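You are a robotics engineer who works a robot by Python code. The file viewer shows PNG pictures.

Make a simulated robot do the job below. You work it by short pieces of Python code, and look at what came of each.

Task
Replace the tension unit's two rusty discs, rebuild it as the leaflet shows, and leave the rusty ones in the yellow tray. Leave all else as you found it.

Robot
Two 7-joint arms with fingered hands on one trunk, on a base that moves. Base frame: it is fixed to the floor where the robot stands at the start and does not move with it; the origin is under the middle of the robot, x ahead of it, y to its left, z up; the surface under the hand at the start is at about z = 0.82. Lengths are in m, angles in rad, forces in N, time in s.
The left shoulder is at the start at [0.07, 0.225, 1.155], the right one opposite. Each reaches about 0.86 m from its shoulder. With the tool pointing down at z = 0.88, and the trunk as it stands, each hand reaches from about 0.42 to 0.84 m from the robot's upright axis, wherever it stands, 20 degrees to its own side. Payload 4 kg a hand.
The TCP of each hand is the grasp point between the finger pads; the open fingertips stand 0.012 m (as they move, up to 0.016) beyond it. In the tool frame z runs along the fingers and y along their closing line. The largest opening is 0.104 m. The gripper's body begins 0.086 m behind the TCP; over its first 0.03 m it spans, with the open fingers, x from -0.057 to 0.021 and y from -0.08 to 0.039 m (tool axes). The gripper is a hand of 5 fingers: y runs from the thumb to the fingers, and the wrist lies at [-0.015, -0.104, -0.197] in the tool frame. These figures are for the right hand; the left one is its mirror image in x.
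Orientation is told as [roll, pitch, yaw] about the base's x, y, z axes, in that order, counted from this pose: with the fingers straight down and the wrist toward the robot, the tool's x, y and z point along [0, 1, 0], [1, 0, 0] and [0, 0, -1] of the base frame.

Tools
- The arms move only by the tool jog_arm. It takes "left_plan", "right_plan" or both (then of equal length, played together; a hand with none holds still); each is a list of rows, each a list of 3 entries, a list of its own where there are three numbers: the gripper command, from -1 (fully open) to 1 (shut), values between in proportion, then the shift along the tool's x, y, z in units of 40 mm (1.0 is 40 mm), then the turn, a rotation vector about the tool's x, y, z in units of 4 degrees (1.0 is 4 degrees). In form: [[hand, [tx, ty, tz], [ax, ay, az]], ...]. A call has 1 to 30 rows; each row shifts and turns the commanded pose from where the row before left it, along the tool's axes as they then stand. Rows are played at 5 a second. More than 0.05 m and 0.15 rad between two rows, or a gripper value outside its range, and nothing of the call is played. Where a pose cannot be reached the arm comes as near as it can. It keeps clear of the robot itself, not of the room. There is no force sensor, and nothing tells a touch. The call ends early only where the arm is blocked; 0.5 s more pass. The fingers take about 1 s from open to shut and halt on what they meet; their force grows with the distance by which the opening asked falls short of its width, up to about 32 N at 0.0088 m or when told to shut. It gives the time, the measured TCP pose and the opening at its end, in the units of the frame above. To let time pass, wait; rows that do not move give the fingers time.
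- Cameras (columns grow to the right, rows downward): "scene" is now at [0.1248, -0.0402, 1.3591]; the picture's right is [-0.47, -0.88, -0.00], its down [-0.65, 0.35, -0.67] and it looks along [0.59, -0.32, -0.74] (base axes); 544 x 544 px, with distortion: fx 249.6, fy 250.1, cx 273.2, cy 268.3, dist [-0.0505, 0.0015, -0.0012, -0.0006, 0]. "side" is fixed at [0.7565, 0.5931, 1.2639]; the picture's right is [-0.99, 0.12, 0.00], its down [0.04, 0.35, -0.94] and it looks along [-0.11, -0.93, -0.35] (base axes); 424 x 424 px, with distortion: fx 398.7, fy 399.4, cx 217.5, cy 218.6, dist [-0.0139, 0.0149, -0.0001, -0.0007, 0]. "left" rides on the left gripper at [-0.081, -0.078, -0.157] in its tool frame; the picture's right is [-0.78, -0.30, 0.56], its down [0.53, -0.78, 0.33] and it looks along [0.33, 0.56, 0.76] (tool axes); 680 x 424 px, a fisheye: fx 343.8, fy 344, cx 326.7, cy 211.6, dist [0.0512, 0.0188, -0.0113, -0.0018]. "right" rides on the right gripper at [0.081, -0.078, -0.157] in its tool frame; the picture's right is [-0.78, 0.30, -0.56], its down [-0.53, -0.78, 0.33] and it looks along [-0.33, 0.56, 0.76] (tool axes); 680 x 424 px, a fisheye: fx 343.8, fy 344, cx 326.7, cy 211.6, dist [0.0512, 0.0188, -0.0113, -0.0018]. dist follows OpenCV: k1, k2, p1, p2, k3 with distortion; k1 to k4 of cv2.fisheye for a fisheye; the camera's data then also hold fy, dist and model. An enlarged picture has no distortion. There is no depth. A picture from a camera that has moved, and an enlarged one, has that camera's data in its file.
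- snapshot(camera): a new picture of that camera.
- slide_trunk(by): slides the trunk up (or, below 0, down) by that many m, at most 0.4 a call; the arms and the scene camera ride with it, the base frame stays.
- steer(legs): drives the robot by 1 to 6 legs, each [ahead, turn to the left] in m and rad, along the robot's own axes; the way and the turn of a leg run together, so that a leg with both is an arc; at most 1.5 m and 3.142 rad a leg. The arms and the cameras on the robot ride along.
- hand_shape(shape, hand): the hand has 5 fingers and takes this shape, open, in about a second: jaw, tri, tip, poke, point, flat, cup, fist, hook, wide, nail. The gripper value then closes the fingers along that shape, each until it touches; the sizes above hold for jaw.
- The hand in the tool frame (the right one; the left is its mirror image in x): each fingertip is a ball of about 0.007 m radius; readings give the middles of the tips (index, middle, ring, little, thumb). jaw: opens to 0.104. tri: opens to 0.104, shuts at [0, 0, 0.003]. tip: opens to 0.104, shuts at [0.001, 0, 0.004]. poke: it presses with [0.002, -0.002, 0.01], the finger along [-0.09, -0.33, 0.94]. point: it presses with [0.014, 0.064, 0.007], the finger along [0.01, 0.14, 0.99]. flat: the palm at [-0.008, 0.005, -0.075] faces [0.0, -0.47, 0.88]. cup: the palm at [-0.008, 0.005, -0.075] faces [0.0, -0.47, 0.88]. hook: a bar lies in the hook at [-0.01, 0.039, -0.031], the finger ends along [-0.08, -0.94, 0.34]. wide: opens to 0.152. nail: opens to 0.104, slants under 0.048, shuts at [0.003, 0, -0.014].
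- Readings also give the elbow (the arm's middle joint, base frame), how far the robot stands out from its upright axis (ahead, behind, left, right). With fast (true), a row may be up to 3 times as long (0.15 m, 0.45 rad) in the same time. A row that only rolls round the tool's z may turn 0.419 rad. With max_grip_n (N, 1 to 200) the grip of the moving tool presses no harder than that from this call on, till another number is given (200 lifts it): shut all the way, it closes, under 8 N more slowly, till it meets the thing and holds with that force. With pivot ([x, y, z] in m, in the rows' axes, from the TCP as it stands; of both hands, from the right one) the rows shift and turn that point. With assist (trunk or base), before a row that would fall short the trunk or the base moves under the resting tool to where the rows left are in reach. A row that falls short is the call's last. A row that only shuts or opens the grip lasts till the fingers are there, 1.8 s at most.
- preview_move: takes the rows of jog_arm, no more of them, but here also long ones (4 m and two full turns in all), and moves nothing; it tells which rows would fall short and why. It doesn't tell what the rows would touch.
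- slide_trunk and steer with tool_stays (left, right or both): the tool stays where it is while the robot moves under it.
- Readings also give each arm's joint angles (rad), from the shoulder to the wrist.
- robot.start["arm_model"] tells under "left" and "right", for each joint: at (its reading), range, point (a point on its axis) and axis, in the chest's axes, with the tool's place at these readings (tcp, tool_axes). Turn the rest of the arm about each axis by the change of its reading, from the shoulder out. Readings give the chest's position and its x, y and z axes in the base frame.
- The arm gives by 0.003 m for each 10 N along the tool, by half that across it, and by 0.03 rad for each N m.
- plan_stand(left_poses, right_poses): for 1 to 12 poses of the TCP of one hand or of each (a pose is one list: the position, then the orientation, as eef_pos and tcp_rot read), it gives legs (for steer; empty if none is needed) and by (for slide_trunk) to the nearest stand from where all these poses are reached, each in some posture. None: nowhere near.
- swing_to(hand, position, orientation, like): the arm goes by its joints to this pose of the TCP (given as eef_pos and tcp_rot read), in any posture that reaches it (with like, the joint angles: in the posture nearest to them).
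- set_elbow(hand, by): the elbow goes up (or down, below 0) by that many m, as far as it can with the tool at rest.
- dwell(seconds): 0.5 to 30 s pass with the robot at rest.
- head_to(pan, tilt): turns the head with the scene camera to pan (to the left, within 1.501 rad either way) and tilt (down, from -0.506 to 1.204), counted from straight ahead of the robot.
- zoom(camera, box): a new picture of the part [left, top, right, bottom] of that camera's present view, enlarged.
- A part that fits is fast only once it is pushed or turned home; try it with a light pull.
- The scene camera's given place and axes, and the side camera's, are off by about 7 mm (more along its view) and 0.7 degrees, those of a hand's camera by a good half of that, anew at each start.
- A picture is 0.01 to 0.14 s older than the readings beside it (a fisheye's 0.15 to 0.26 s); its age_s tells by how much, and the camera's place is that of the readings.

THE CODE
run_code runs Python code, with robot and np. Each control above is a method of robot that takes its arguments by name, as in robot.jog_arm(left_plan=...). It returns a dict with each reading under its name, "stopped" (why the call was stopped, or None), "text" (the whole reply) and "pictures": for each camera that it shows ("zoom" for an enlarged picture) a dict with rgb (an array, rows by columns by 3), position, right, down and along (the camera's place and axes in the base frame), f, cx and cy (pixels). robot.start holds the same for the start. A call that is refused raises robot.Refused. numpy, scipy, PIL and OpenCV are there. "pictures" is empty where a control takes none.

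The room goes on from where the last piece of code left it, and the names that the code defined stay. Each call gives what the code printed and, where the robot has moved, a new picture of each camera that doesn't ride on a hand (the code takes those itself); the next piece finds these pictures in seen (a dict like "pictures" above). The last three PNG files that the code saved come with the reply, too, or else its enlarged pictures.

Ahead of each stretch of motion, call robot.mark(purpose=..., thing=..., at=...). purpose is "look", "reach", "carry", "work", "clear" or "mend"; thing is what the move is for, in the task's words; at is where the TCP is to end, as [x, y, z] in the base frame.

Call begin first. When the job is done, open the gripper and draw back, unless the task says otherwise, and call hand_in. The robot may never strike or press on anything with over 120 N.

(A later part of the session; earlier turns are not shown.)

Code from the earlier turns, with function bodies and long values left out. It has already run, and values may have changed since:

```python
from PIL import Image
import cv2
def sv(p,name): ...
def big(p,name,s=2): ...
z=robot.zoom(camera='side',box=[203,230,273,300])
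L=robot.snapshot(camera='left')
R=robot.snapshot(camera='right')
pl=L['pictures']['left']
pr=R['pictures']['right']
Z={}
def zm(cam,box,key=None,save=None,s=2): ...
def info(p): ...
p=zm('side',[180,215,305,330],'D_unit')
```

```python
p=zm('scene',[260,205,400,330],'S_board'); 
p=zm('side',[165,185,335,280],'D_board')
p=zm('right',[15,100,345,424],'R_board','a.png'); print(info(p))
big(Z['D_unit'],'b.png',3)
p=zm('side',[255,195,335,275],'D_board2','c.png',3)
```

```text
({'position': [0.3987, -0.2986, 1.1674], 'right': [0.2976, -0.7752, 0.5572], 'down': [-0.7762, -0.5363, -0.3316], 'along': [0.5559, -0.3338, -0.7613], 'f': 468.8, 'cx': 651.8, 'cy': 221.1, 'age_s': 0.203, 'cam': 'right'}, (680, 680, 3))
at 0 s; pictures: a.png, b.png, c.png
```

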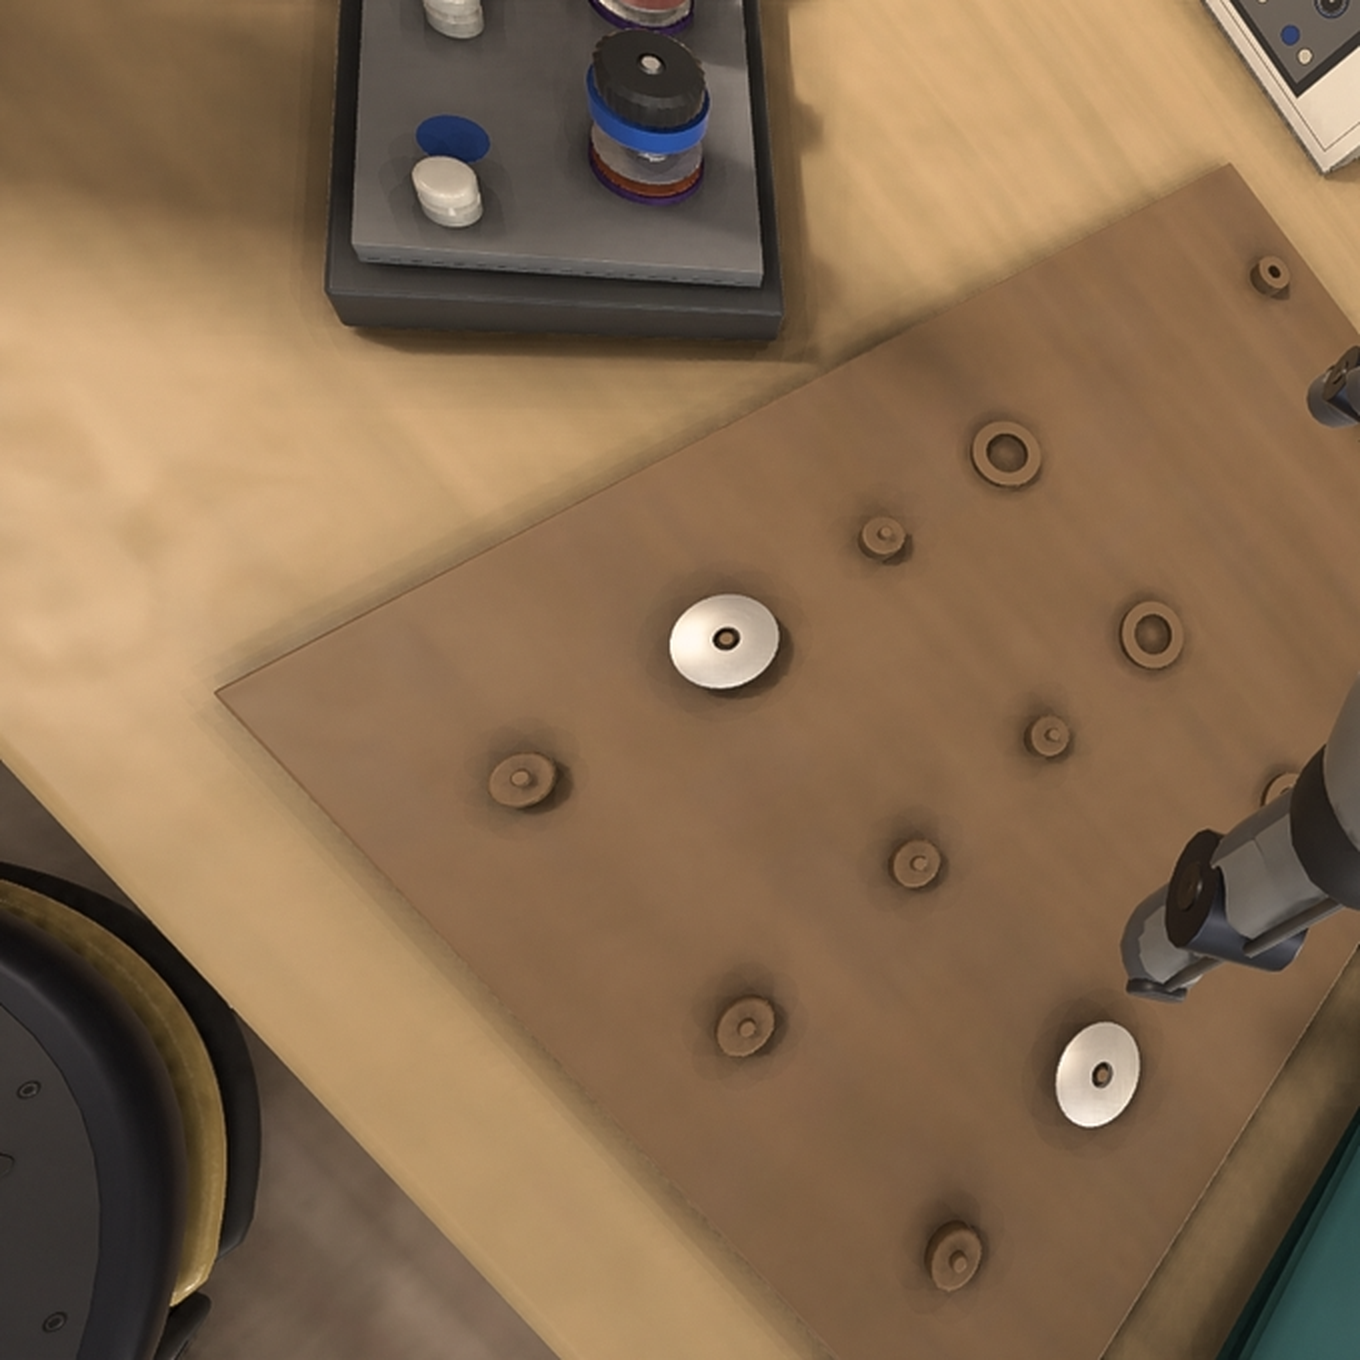

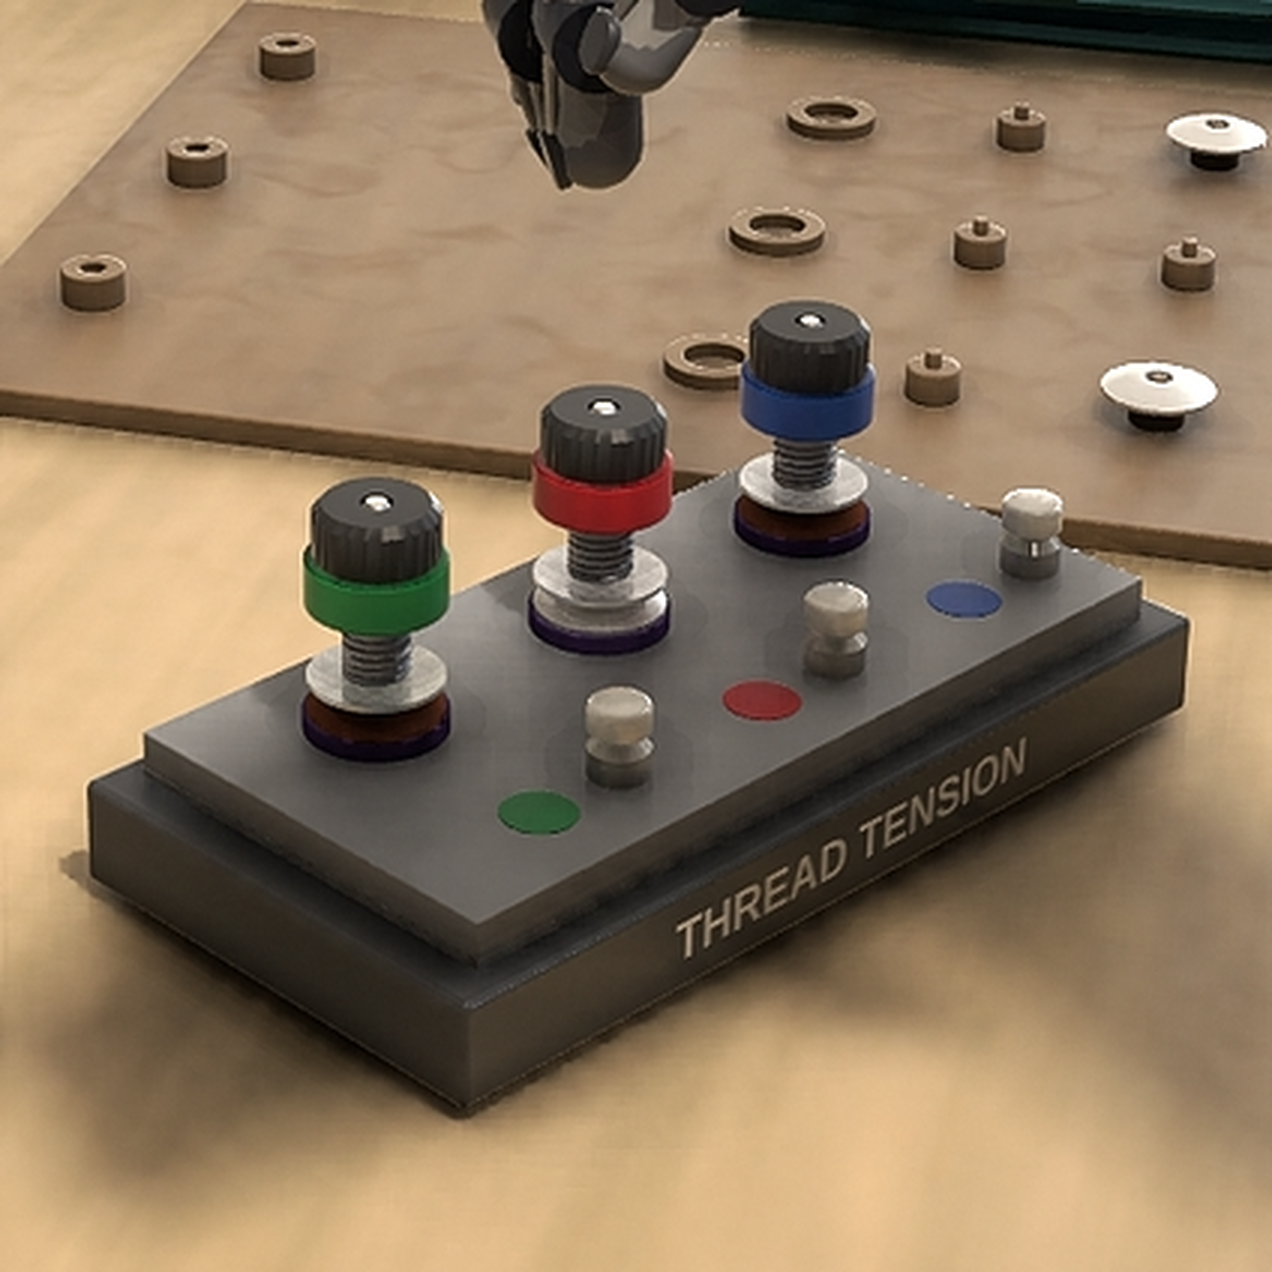

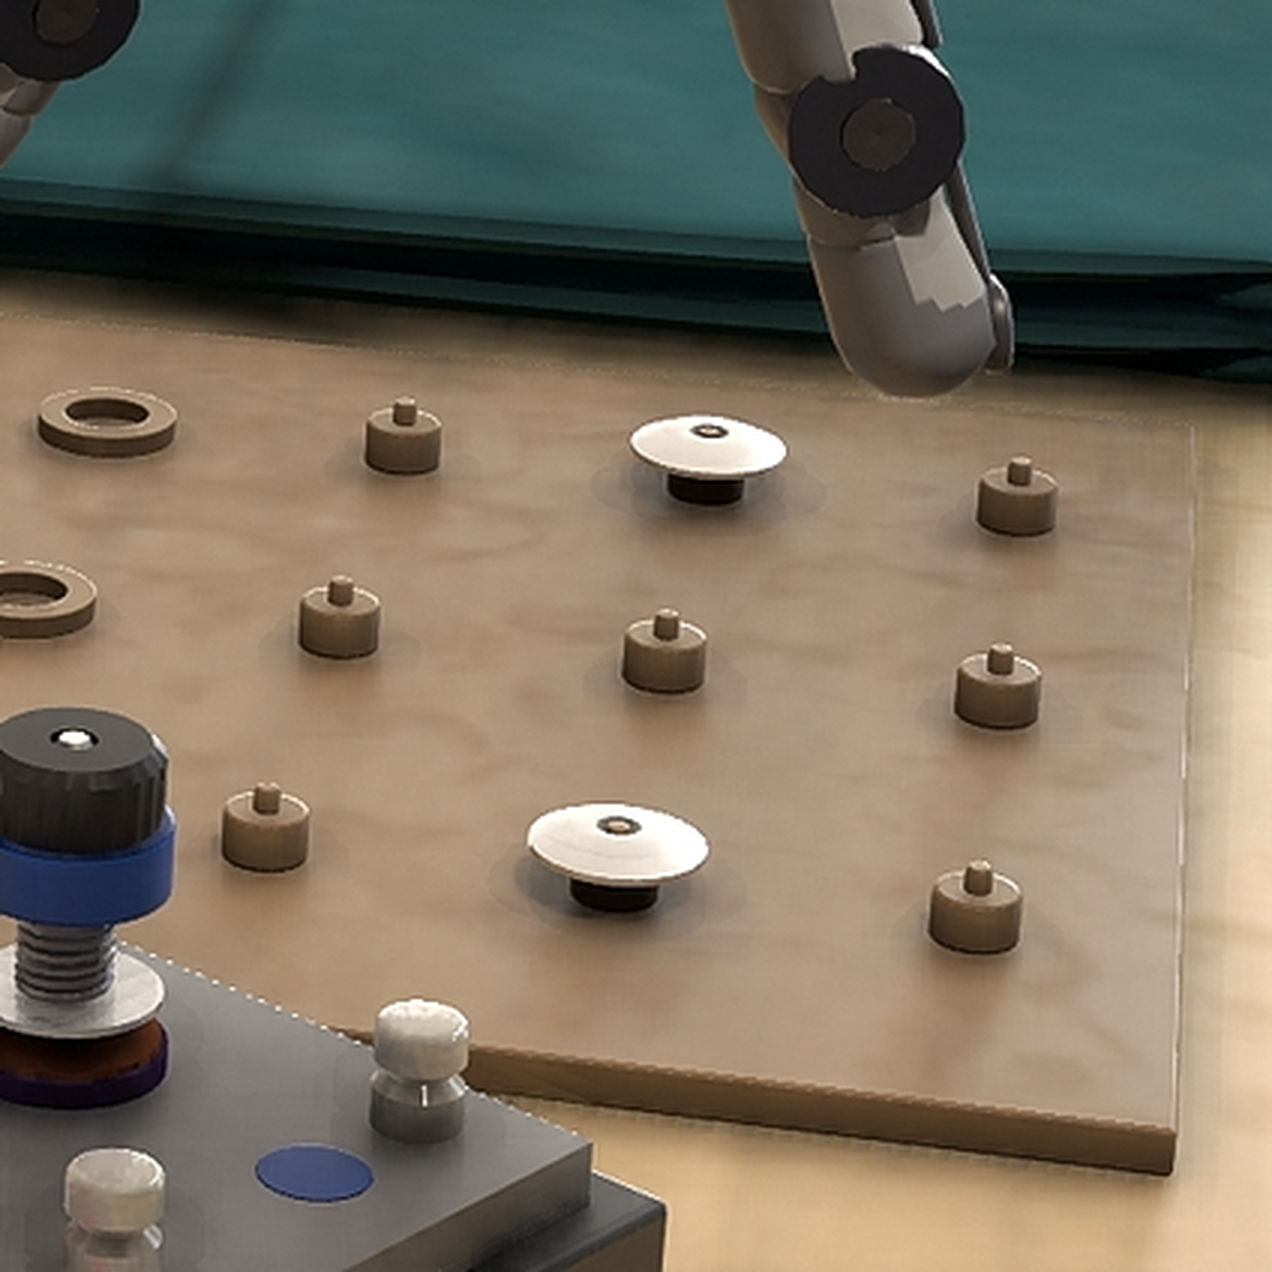

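```python
from scipy.spatial.transform import Rotation as Rot
from scipy.optimize import least_squares
np.set_printoptions(precision=4,suppress=True,linewidth=160)
OBS={
'L_unit':(2,dict(G=(202,369),R=(589,430),B=(1132,517),g=(135,632),r=(465,726),b=(908,851),gg=(237,645),gr=(613,747),gb=(1139,892),cfb=(1183,1052),cbg=(103,333))),
'R_unit':(2,dict(G=(895,316),R=(906,559),B=(919,832),r=(627,678),b=(622,946),g=(631,436),gg=(620,458),gr=(616,714),gb=(610,1004),cfg=(511,275),cbg=(1033,444),cfb=(472,1103),cbb=(1088,1146))),
'S_unit':(2,dict(G=(329,283),R=(540,357),B=(765,435),g=(261,536),r=(469,617),b=(688,702),gg=(319,524),gr=(533,605),gb=(762,693),cfg=(103,548),cfb=(777,811),cbb=(965,546),kfl=(1015,62))),
'D_unit':(3,dict(G=(377,501),R=(603,407),B=(812,319),g=(539,812),r=(762,700),b=(964,599),gg=(619,703),gr=(836,597),gb=(1032,502),cbg=(145,736),cfg=(477,921),cfb=(1141,579),C1=(934,352),C2=(981,219),C3=(1022,105),B2=(1189,240),B1=(1160,376),B3=(1218,123),R2=(777,227),R3=(831,112),H1=(93,267),H2=(197,147),H3=(287,43))),
'D_board2':(3,dict(C1=(267,787),C2=(341,580),C3=(405,401),B1=(620,825),B2=(667,613),B3=(709,431),A1=(979,865),A2=(1001,649),A3=(1020,461),R3=(107,411),knl=(1176,1131),knr=(1195,427))),
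'R_board':(2,dict(A1=(520,778),A2=(747,1028),A3=(959,1264),B1=(727,638),B2=(920,863),B3=(1103,1075),C1=(885,532),C2=(1052,734),R1=(1007,453),R2=(1153,634),H1=(1274,272),knl=(216,692),kfl=(1229,163),B=(651,63))),
'S_board':(2,dict(A1=(313,826),A2=(583,802),A3=(849,779),B1=(284,689),B2=(540,669),B3=(793,647),C1=(259,570),C2=(500,552),C3=(740,532),R1=(235,474),R2=(463,457),R3=(689,440),H1=(179,199),H2=(379,185),H3=(577,173),knl=(140,948),knr=(1053,863),kfl=(40,183))),
}
def camR(p):
    M=np.array([p['right'],p['down'],p['along']]).T
    U,_,Vt=np.linalg.svd(M); return U@Vt
def ray0(p,uv):
    d=camR(p)@np.array([(uv[0]-p['cx'])/p['f'],(uv[1]-p['cy'])/p['f'],1]); return np.array(p['position']),d/np.linalg.norm(d)
def tri(rays):
    A=np.zeros((3,3));b=np.zeros(3)
    for o,d in rays:
        M=np.eye(3)-np.outer(d,d);A+=M;b+=M@o
    return np.linalg.solve(A,b)
def dn(uv,s): return (np.array(uv,float)+0.5)/s-0.5
names=sorted({n for k in OBS for n in OBS[k][1]})
P0={n:tri([ray0(Z[k],dn(OBS[k][1][n],OBS[k][0])) for k in OBS if n in OBS[k][1]]) for n in names}
cams=['scene','side','left','right']
def projc(p,X,c):
    R_=camR(p)@Rot.from_rotvec(c[3:]).as_matrix(); o=np.array(p['position'])+camR(p)@c[:3]
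    q=(np.atleast_2d(X)-o)@R_
    return np.c_[p['cx']+p['f']*q[:,0]/q[:,2],p['cy']+p['f']*q[:,1]/q[:,2]]
def res(x,show=False):
    C={c:x[6*i:6*i+6] for i,c in enumerate(cams)}; P={n:x[24+3*i:27+3*i] for i,n in enumerate(names)}
    r=[]
    for k,(s,o) in OBS.items():
        for n,uv in o.items():
            e=projc(Z[k],P[n],C[Z[k]['cam']])[0]-dn(uv,s); r+=list(e/0.6)
            if show and np.abs(e).max()>1: print(k,n,e)
    for c in cams:
        f=1 if c in('scene','side') else .55
        r+=list(C[c][:3]/(np.array([.004,.004,.007])*f))+list(C[c][3:]/(.007*f))
    # level constraints
    for grp in (['G','R','B'],['g','r','b','cfb','cbg','cfg','cbb'],['A1','A2','A3','B1','B2','B3','C1','C2','C3'],['R1','R2','R3'],['H1','H2','H3'],['knl','knr','kfl'],['gg','gr','gb']):
        zz=np.array([P[n][2] for n in grp]); r+=list((zz-zz.mean())/.0002)
    return np.array(r)
x0=np.r_[np.zeros(24),np.concatenate([P0[n] for n in names])]
s=least_squares(res,x0,x_scale=.001); res(s.x,True); print(s.cost,len(s.fun))
CC={c:s.x[6*i:6*i+6] for i,c in enumerate(cams)}; P={n:s.x[24+3*i:27+3*i] for i,n in enumerate(names)}
for c in cams: print(c,CC[c])
for n in names: print(n,P[n])
cov=np.linalg.inv(s.jac.T@s.jac); i=names.index('G'); print(np.sqrt(np.diag(cov))[24+3*i:27+3*i])
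print(np.linalg.norm(P['G']-P['R']),np.linalg.norm(P['B']-P['R']),np.linalg.norm(P['A1']-P['A3']),np.linalg.norm(P['A1']-P['C1']))
```

```text
L_unit gg [ 0.0516 -1.3007]
S_unit cfg [-0.115  -1.5201]
44.20289748849708 263
scene [ 0.0016 -0.003   0.0058  0.0032 -0.0029  0.001 ]
side [-0.0008  0.0025 -0.0011 -0.0009  0.0015  0.0025]
left [ 0.0005  0.0038  0.0017 -0.0022  0.0016  0.0073]
right [ 0.0029 -0.0016 -0.0015  0.0026 -0.0016 -0.0006]
A1 [ 0.4075 -0.2688  0.8411]
A2 [ 0.3737 -0.3516  0.8411]
A3 [ 0.3396 -0.4347  0.8411]
B [ 0.5722 -0.1885  0.9073]
B1 [ 0.4592 -0.2899  0.8412]
B2 [ 0.4253 -0.3731  0.8411]
B3 [ 0.3912 -0.4566  0.8411]
C1 [ 0.5108 -0.311   0.8411]
C2 [ 0.477  -0.3938  0.8412]
C3 [ 0.443  -0.4776  0.8412]
G [ 0.6749 -0.1132  0.9073]
H1 [ 0.7176 -0.3956  0.8391]
H2 [ 0.6838 -0.479   0.8392]
H3 [ 0.6497 -0.5624  0.8391]
R [ 0.6236 -0.1508  0.9073]
R1 [ 0.5627 -0.3323  0.8337]
R2 [ 0.5288 -0.4152  0.8336]
R3 [ 0.4947 -0.4988  0.8337]
b [ 0.5451 -0.1516  0.8574]
cbb [ 0.561  -0.2337  0.8572]
cbg [ 0.7218 -0.116   0.8571]
cfb [ 0.5048 -0.157   0.8571]
cfg [ 0.6649 -0.0397  0.8571]
g [ 0.6482 -0.0762  0.8574]
gb [ 0.5273 -0.1646  0.8723]
gg [ 0.6301 -0.0893  0.8723]
gr [ 0.579  -0.1268  0.8723]
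kfl [ 0.7701 -0.3529  0.8285]
knl [ 0.4009 -0.2019  0.8284]
knr [ 0.288  -0.4788  0.8285]
r [ 0.5966 -0.114   0.8573]
[0.0022 0.0016 0.0026]
0.06356014465060768 0.06371015027714187 0.17924762567763247 0.11166576073156907
at 0 s; pictures: none, as the robot has not moved
```

```python
def corr(p):
    c=CC[p['cam']]; return np.array(p['position'])+camR(p)@c[:3], camR(p)@Rot.from_rotvec(c[3:]).as_matrix()
def proj(p,X): return projc(p,X,CC[p['cam']])
def ray(p,uv):
    o,R_=corr(p); d=R_@np.array([(uv[0]-p['cx'])/p['f'],(uv[1]-p['cy'])/p['f'],1]); return o,d/np.linalg.norm(d)
def onz(p,uv,z):
    o,d=ray(p,uv); return o+d*(z-o[2])/d[2]
def rawproj(p,X):
    # p: a full (distorted) picture dict with 'cam'
    o,R_=corr(p); q=(np.atleast_2d(X)-o)@R_
    K=np.array([[p['f'],0,p['cx']],[0,p['fy'],p['cy']],[0,0,1.]])
    if p['model']=='fisheye':
        u,_=cv2.fisheye.projectPoints(q.reshape(-1,1,3),np.zeros(3),np.zeros(3),K,np.array(p['dist'],float))
    else:
        u,_=cv2.projectPoints(q.reshape(-1,1,3),np.zeros(3),np.zeros(3),K,np.array(p['dist'],float))
    return u.reshape(-1,2)
def snap(cam):
    p=robot.snapshot(camera=cam)['pictures'][cam]; p['cam']=cam; return p
def look(cam,X,half=0.04,minpx=None):
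    p=snap(cam); X=np.array(X,float)
    o,R_=corr(p); d=(X-o); d/=np.linalg.norm(d); a=np.cross(d,R_[:,1]); a/=np.linalg.norm(a); b=np.cross(d,a)
    u=rawproj(p,[X,X+a*half,X-a*half,X+b*half,X-b*half]); h=np.abs(u[1:]-u[0]).max()
    if minpx: h=max(h,minpx)
    H,W=p['rgb'].shape[:2]
    box=[max(0,u[0,0]-h),max(0,u[0,1]-h),min(W,u[0,0]+h),min(H,u[0,1]+h)]
    return zm(cam,box)
def virt(p,X,half=0.04,N=900,up=(0,0,1)):
    # re-render as a pinhole view aimed at X, upright
    o,R_=corr(p); X=np.array(X,float); d=X-o; D=np.linalg.norm(d); d/=D
    r=np.cross(d,up); r/=np.linalg.norm(r); dw=np.cross(d,r); f=N/2*D/half
    Rv=np.array([r,dw,d]).T
    Kv=np.array([[f,0,(N-1)/2],[0,f,(N-1)/2],[0,0,1]]); K=np.array([[p['f'],0,p['cx']],[0,p['f'],p['cy']],[0,0,1]])
    Hm=K@R_.T@Rv@np.linalg.inv(Kv)
    im=cv2.warpPerspective(p['rgb'],Hm,(N,N),flags=cv2.INTER_CUBIC|cv2.WARP_INVERSE_MAP)
    return dict(rgb=im,position=o,right=r,down=dw,along=d,f=f,cx=(N-1)/2,cy=(N-1)/2,cam='virt')
CC['virt']=np.zeros(6)
def circ(c,r,n=120,ax=(0,0,1)):
    ax=np.array(ax,float); ax/=np.linalg.norm(ax); a=np.cross(ax,[0,1,0]); a/=np.linalg.norm(a); b=np.cross(ax,a)
    t=np.linspace(0,2*np.pi,n,endpoint=False); return np.array(c)+r*(np.outer(np.cos(t),a)+np.outer(np.sin(t),b))
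def draw(p,items,gain=1.0):
    im=np.ascontiguousarray((255*(p['rgb']/255.)**(1/gain)).astype(np.uint8))
    for X,col in items:
        for u in proj(p,X):
            if np.abs(u).max()<1e4: cv2.circle(im,(int(u[0]*16),int(u[1]*16)),16,col,-1,cv2.LINE_AA,4)
    return im
def out(ims,name):
    if not isinstance(ims,list): ims=[ims]
    Image.fromarray(np.hstack([i['rgb'] if isinstance(i,dict) else i for i in ims])).save(name)
Xg=np.r_[P['G'][:2],0.878]
pd_=look('side',Xg,0.04); vD=virt(pd_,Xg,0.04,1200); out(draw(vD,[],1.4),'a.png')
Xb=np.r_[P['B'][:2],0.878]
pr_=look('right',Xb,0.035); vR=virt(pr_,Xb,0.035,1200); out(draw(vR,[],1.4),'b.png')
Xr=np.r_[P['R'][:2],0.878]
pd2=look('side',Xr,0.04); vD2=virt(pd2,Xr,0.04,1200); out(draw(vD2,[],1.2),'c.png')
print(info(vD),info(vR))
```

```text
({'position': [0.7575, 0.5949, 1.2619], 'right': [-0.9933, 0.1159, 0.0], 'down': [0.055, 0.4709, -0.8804], 'along': [-0.1021, -0.8745, -0.4741], 'f': np.float64(12145.913823883317), 'cx': 599.5, 'cy': 599.5, 'cam': 'virt'}, (1200, 1200, 3)) ({'position': [0.3999, -0.2995, 1.1707], 'right': [0.5415, -0.8407, 0.0], 'down': [-0.6886, -0.4436, -0.5736], 'along': [0.4822, 0.3106, -0.8191], 'f': np.float64(6125.03374677149), 'cx': 599.5, 'cy': 599.5, 'cam': 'virt'}, (1200, 1200, 3))
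at 0 s; pictures: a.png, b.png, c.png
```

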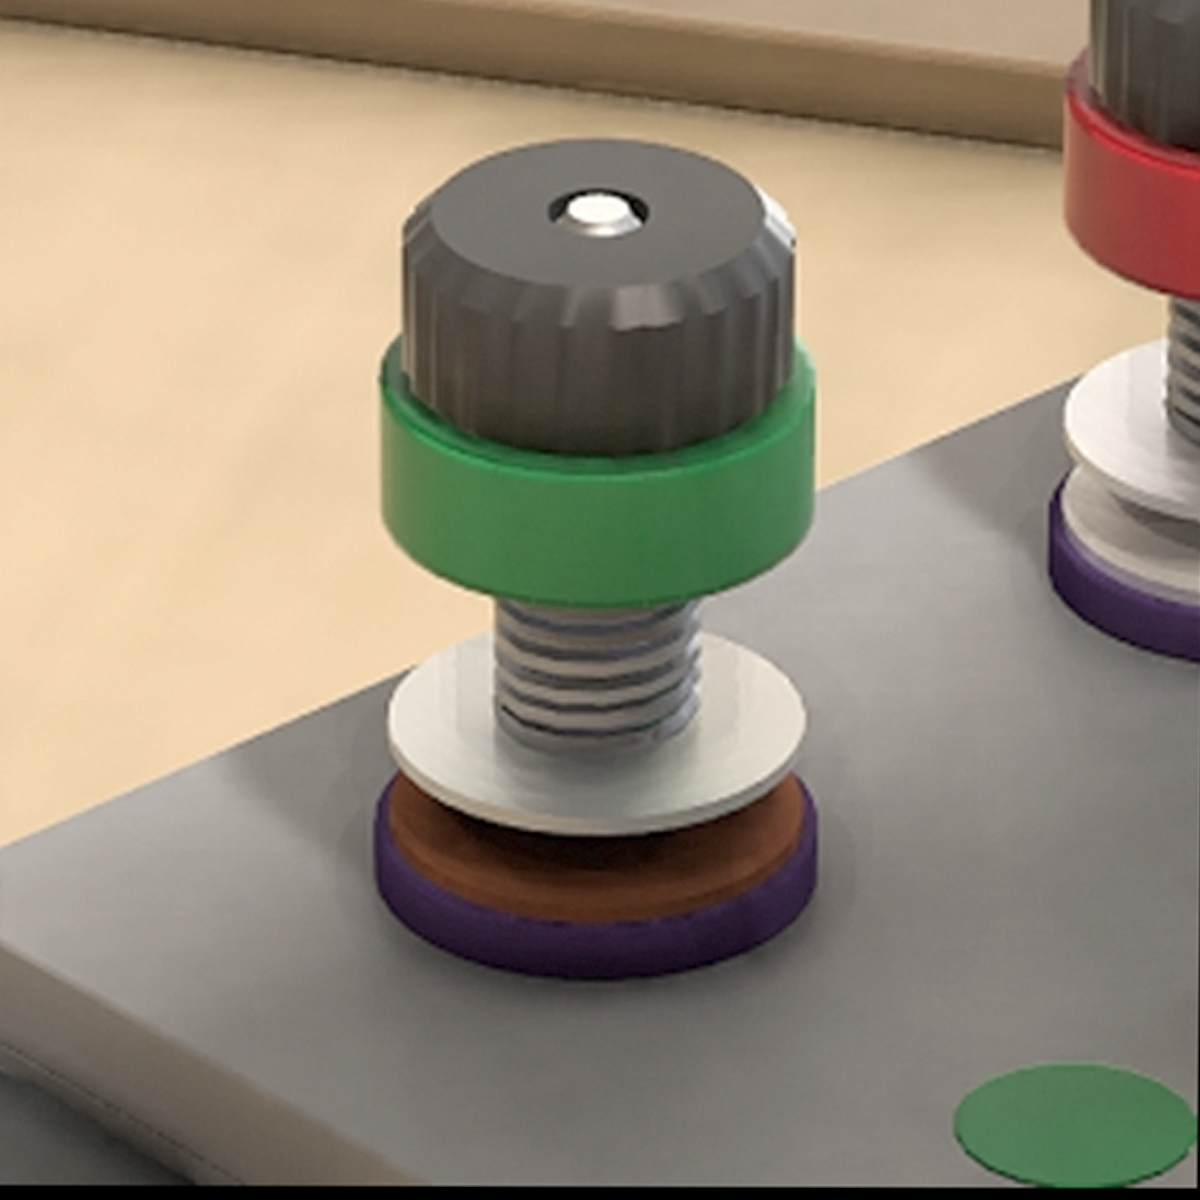

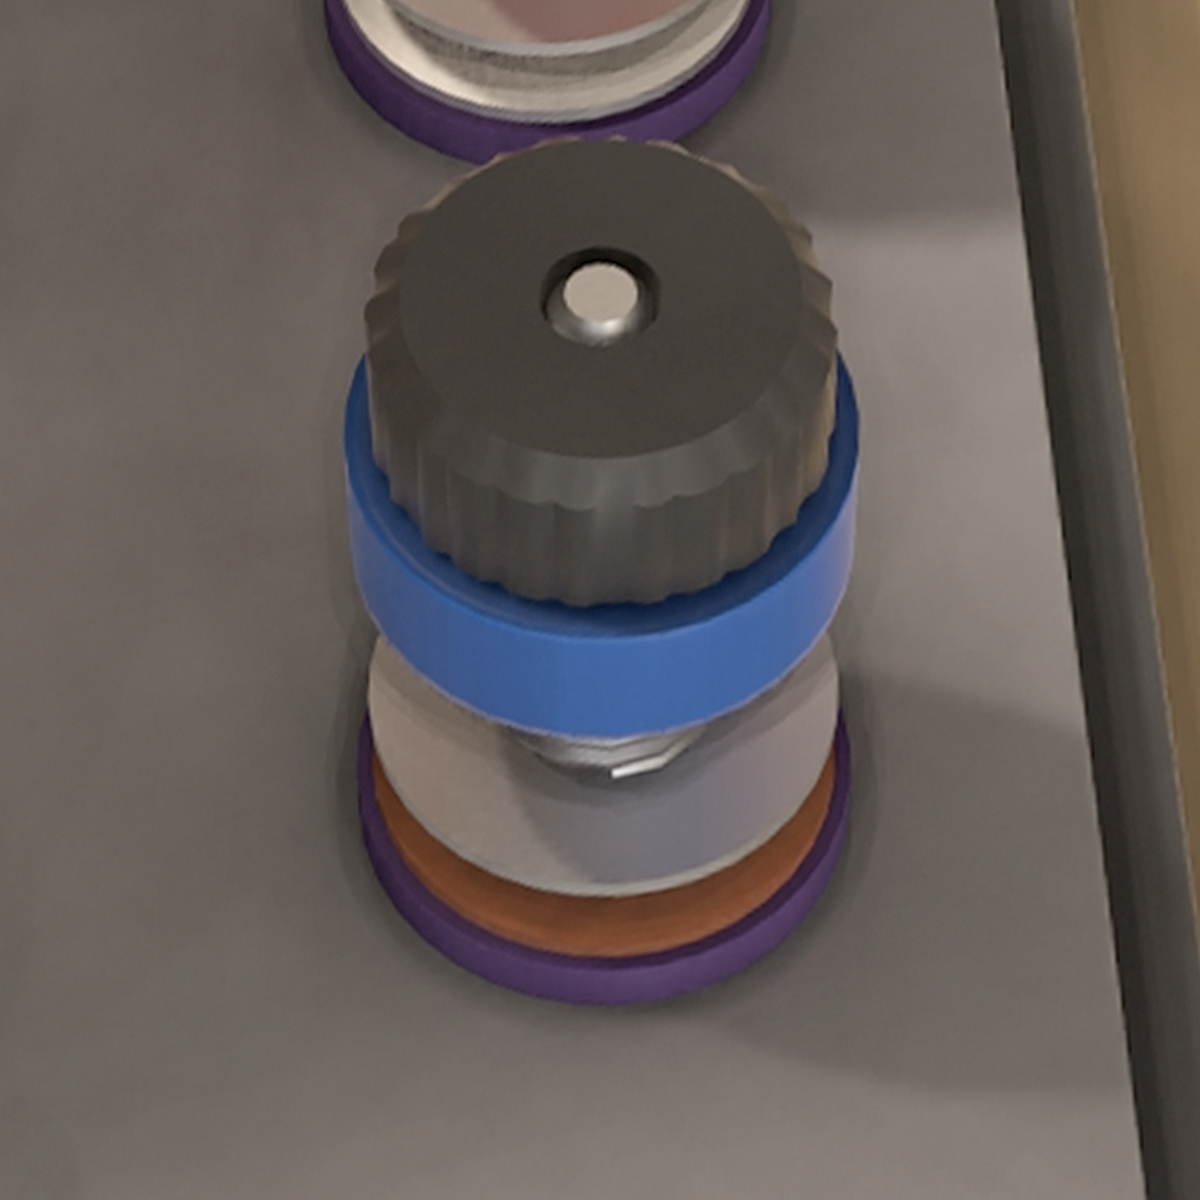

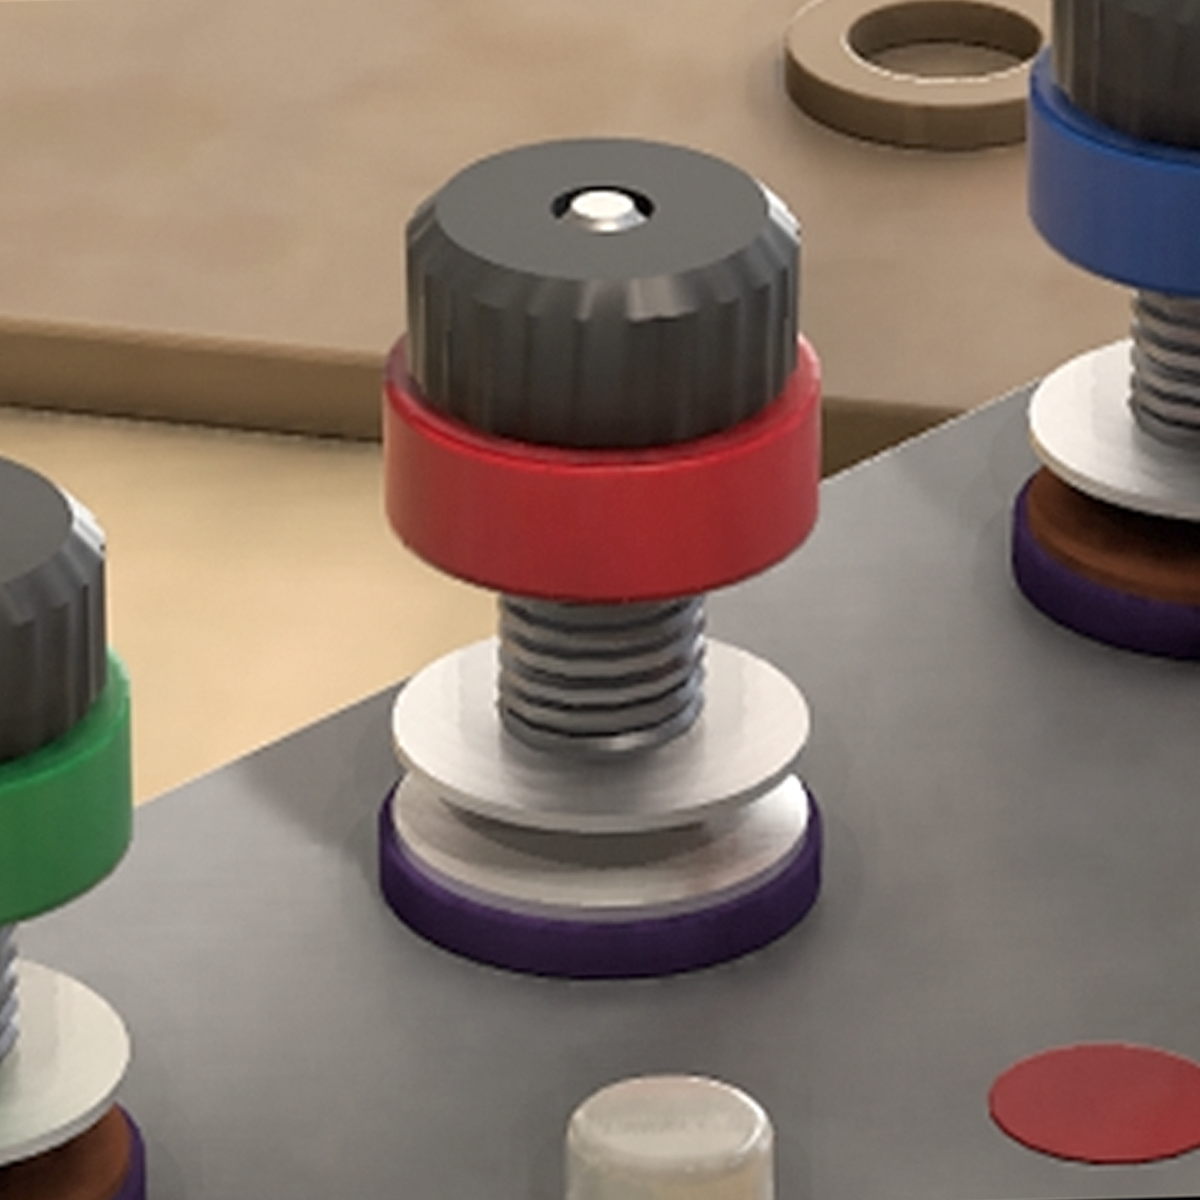

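```python
from scipy.optimize import brentq
def hfront(v,c,r,y):
    f=lambda z: proj(v,circ([c[0],c[1],z],r,360))[:,1].max()-y
    return brentq(f,0.78,0.98)
zp=P['g'][2]
for nm,r,y in [('nut top',.011,288),('nut cham',.013,330),('nut bot',.013,455),('cap top',.0144,472),('cap bot',.0144,608),('spring bot',.00685,752),('up top',.014,820),('up rim bot',.014,836),('low rim top',.014,905),('low rim bot',.014,921),('felt bot',.015,978)]:
    z=hfront(vD,P['G'],r,y); print(nm,round(z,4),round((z-0.8572)*1000,1))
for nm,r,y in [('nut top',.011,457),('nut bot',.013,606),('cap top',.0144,638),('cap bot',.0144,738),('up top',.014,885),('up rim bot',.014,897),('low rim bot',.014,957),('felt top',.015,970),('felt bot',.015,1003)]:
    z=hfront(vR,P['B'],r,y); print('R',nm,round(z,4),round((z-0.8572)*1000,1))
pt=zm('scene',[280,155,360,215],'S_tray','a.png')
pt2=zm('side',[110,175,190,240],'D_tray','b.png')
ps=snap('scene'); big(ps,'c.png')
```

```text
nut top 0.9068 49.6
nut cham 0.9048 47.6
nut bot 0.8957 38.5
cap top 0.8952 38.0
cap bot 0.8851 27.9
spring bot 0.8702 13.0
up top 0.869 11.8
up rim bot 0.8678 10.6
low rim top 0.8625 5.3
low rim bot 0.8613 4.1
felt bot 0.8575 0.3
R nut top 0.907 49.8
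R nut bot 0.8959 38.7
R cap top 0.8949 37.7
R cap bot 0.885 27.8
R up top 0.869 11.8
R up rim bot 0.8677 10.5
R low rim bot 0.861 3.8
R felt top 0.8612 4.0
R felt bot 0.8574 0.2
at 0 s; pictures: a.png, b.png, c.png
```

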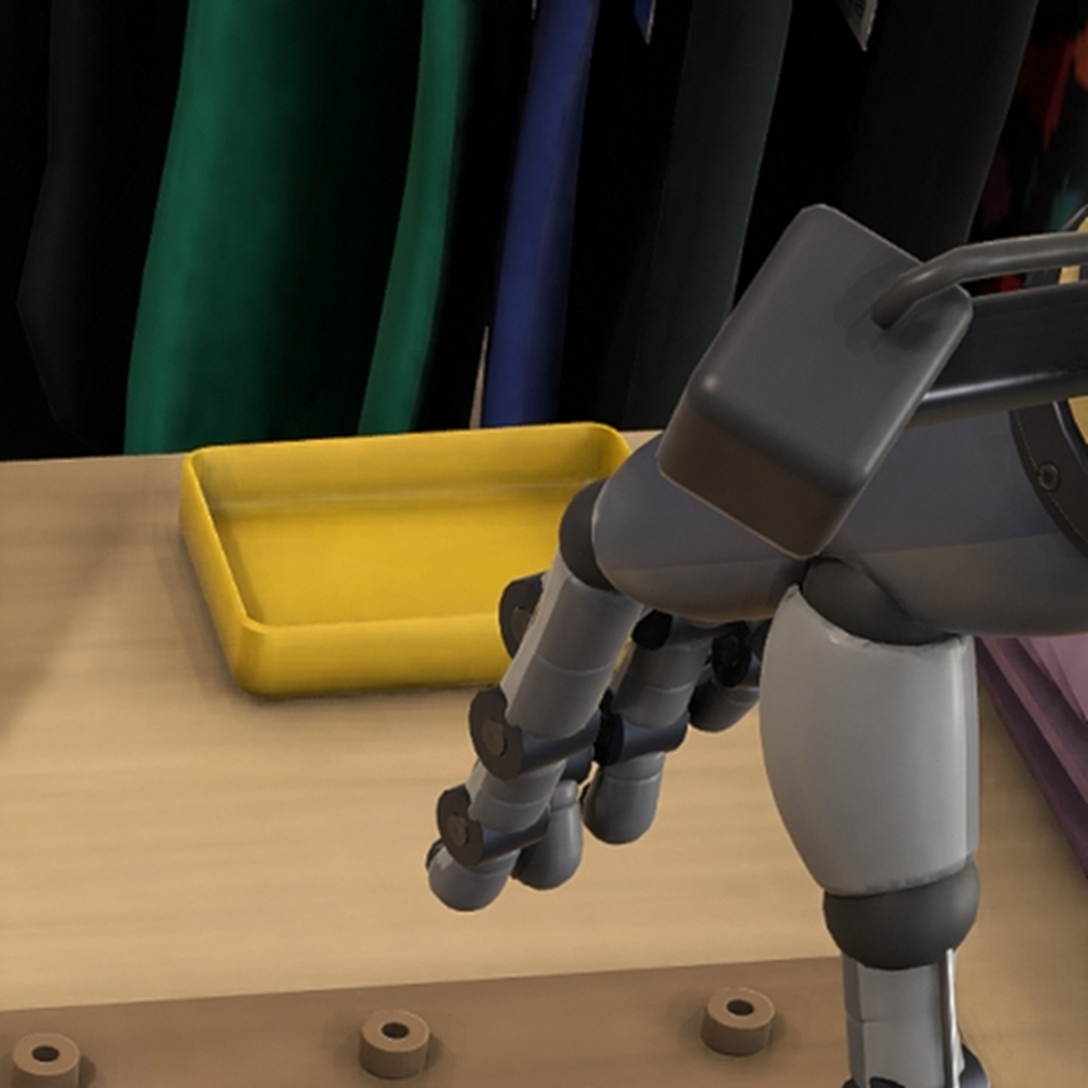

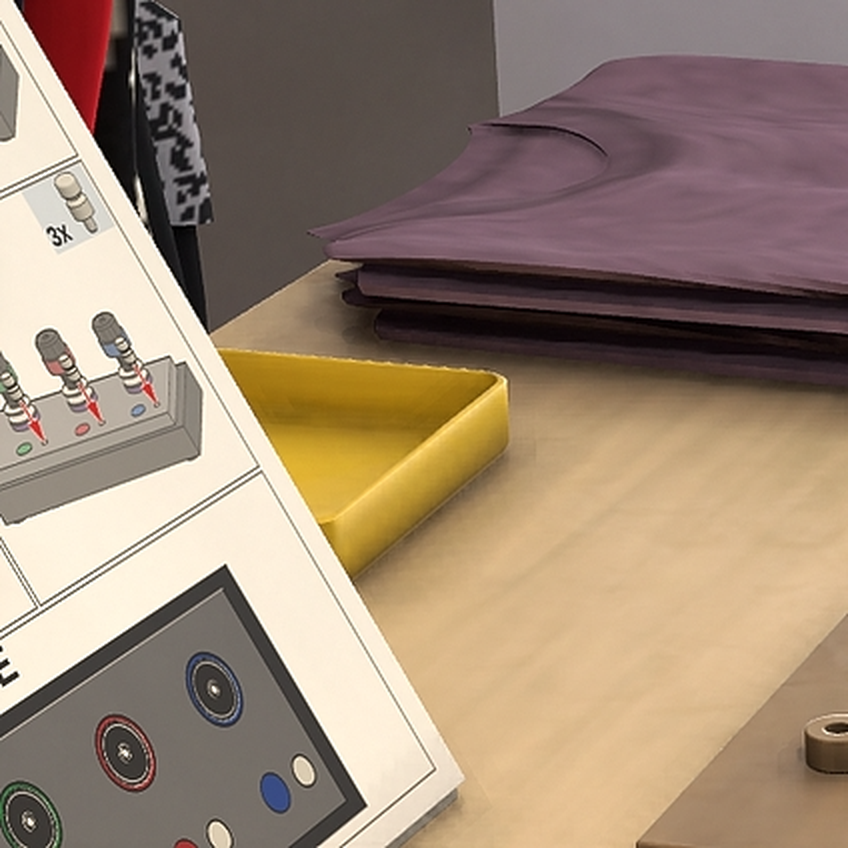

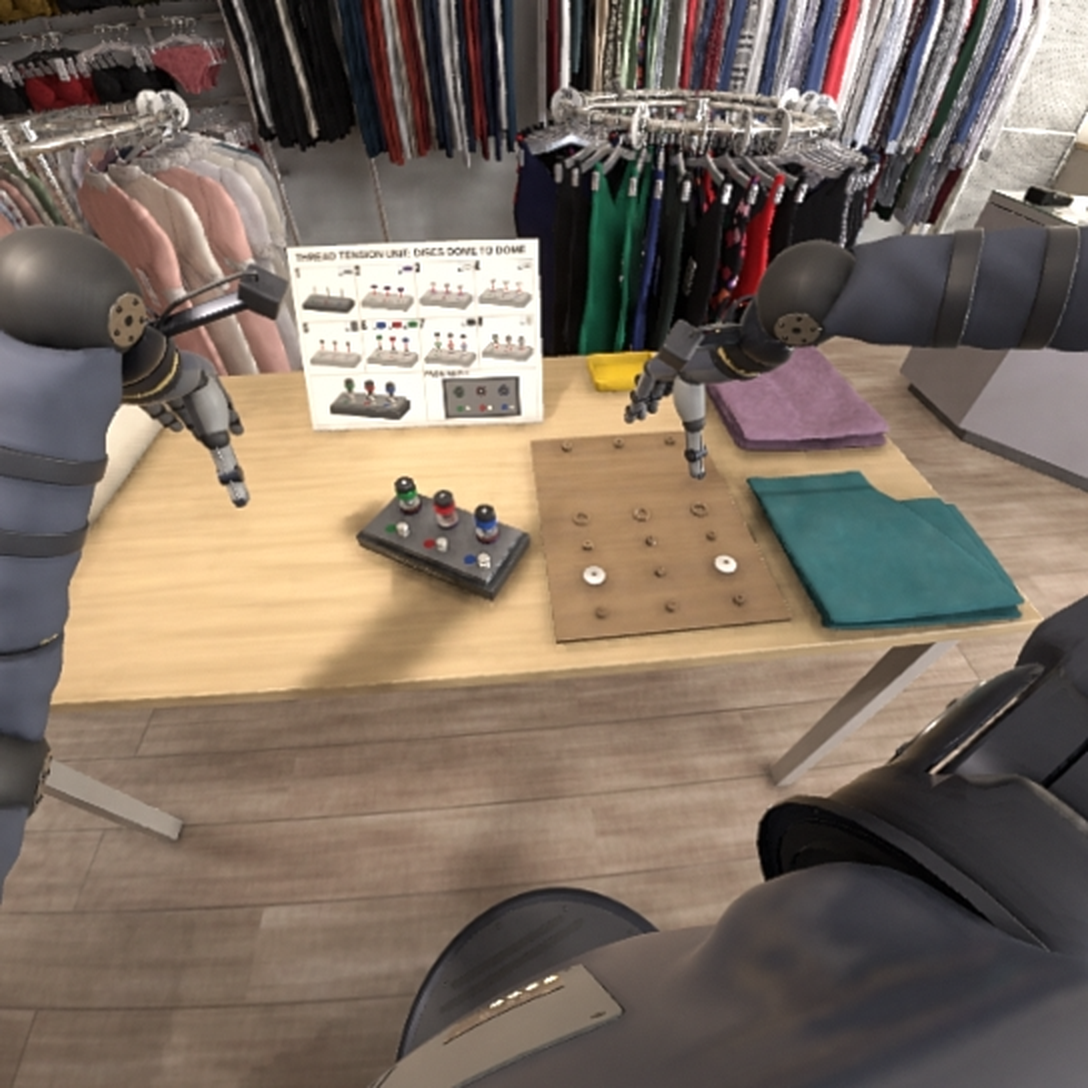

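```python
c1=tri([ray(pt,dn((254,627),2)),ray(pt2,dn((330,522),2))]); print(c1)
zt=c1[2]
tc=[onz(pt,dn((254,627),2),zt),onz(pt,dn((192,450),2),zt),onz(pt,dn((606,424),2),zt),onz(pt2,dn((502,373),2),zt)]
print(np.array(tc)); TR=np.mean(tc,0); print(TR)
def rawray(p,uv):
    K=np.array([[p['f'],0,p['cx']],[0,p['fy'],p['cy']],[0,0,1.]]); uv=np.array(uv,float).reshape(1,1,2)
    q=cv2.fisheye.undistortPoints(uv,K,np.array(p['dist'],float)) if p['model']=='fisheye' else cv2.undistortPoints(uv,K,np.array(p['dist'],float))
    o,R_=corr(p); d=R_@np.r_[q.ravel(),1]; return o,d/np.linalg.norm(d)
def rawonz(p,uv,z):
    o,d=rawray(p,uv); return o+d*(z-o[2])/d[2]
for uv in [(60,703),(550,669),(1030,622),(313,430),(542,422)]: print(uv,rawonz(ps,dn(uv,2),0.8225))
for uv in [(178,835),(782,783)]: print('leg',rawonz(ps,dn(uv,2),0))
for yawt,pt_ in [(-0.45,0),(-0.45,-0.3),(-0.45,-0.6)]:
    poses=[[0.675,-0.113,0.865,0,0,0],[0.675,-0.113,0.94,0,0,0],[0.572,-0.188,0.865,0,0,-0.6],[0.459,-0.29,0.84,0,0,-0.4],[0.391,-0.457,0.84,0,0,-0.4],[TR[0]-0.02,TR[1]+0.02,0.85,0,pt_,yawt]]
    r=robot.plan_stand(right_poses=poses); print(pt_,r['text'])
r=robot.plan_stand(right_poses=poses[:-1]); print(r['text'])
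```

```text
[ 0.8536 -0.5424  0.8475]
[[ 0.8547 -0.5431  0.8475]
 [ 0.9525 -0.5817  0.8475]
 [ 0.9049 -0.7047  0.8475]
 [ 0.8081 -0.6694  0.8475]]
[ 0.88   -0.6247  0.8475]
(60, 703) [0.5982 0.3507 0.8225]
(550, 669) [ 0.3753 -0.1781  0.8225]
(1030, 622) [ 0.1276 -0.7608  0.8225]
(313, 430) [ 0.9995 -0.0201  0.8225]
(542, 422) [ 0.8192 -0.4006  0.8225]
leg [0.7784 0.6441 0.    ]
leg [ 0.1804 -0.7562  0.    ]
0 legs: [[0.0, -0.644], [0.375, 0.0], [0.0, 0.644]]
by: 0.2
-0.3 legs: [[0.0, -0.464], [0.3354, 0.0], [0.0, 0.464]]
by: 0.2
-0.6 legs: [[0.0, -0.644], [0.375, 0.0], [0.0, 0.644]]
by: 0.2
legs: []
by: 0.0
at 0 s; pictures: scene, side
```

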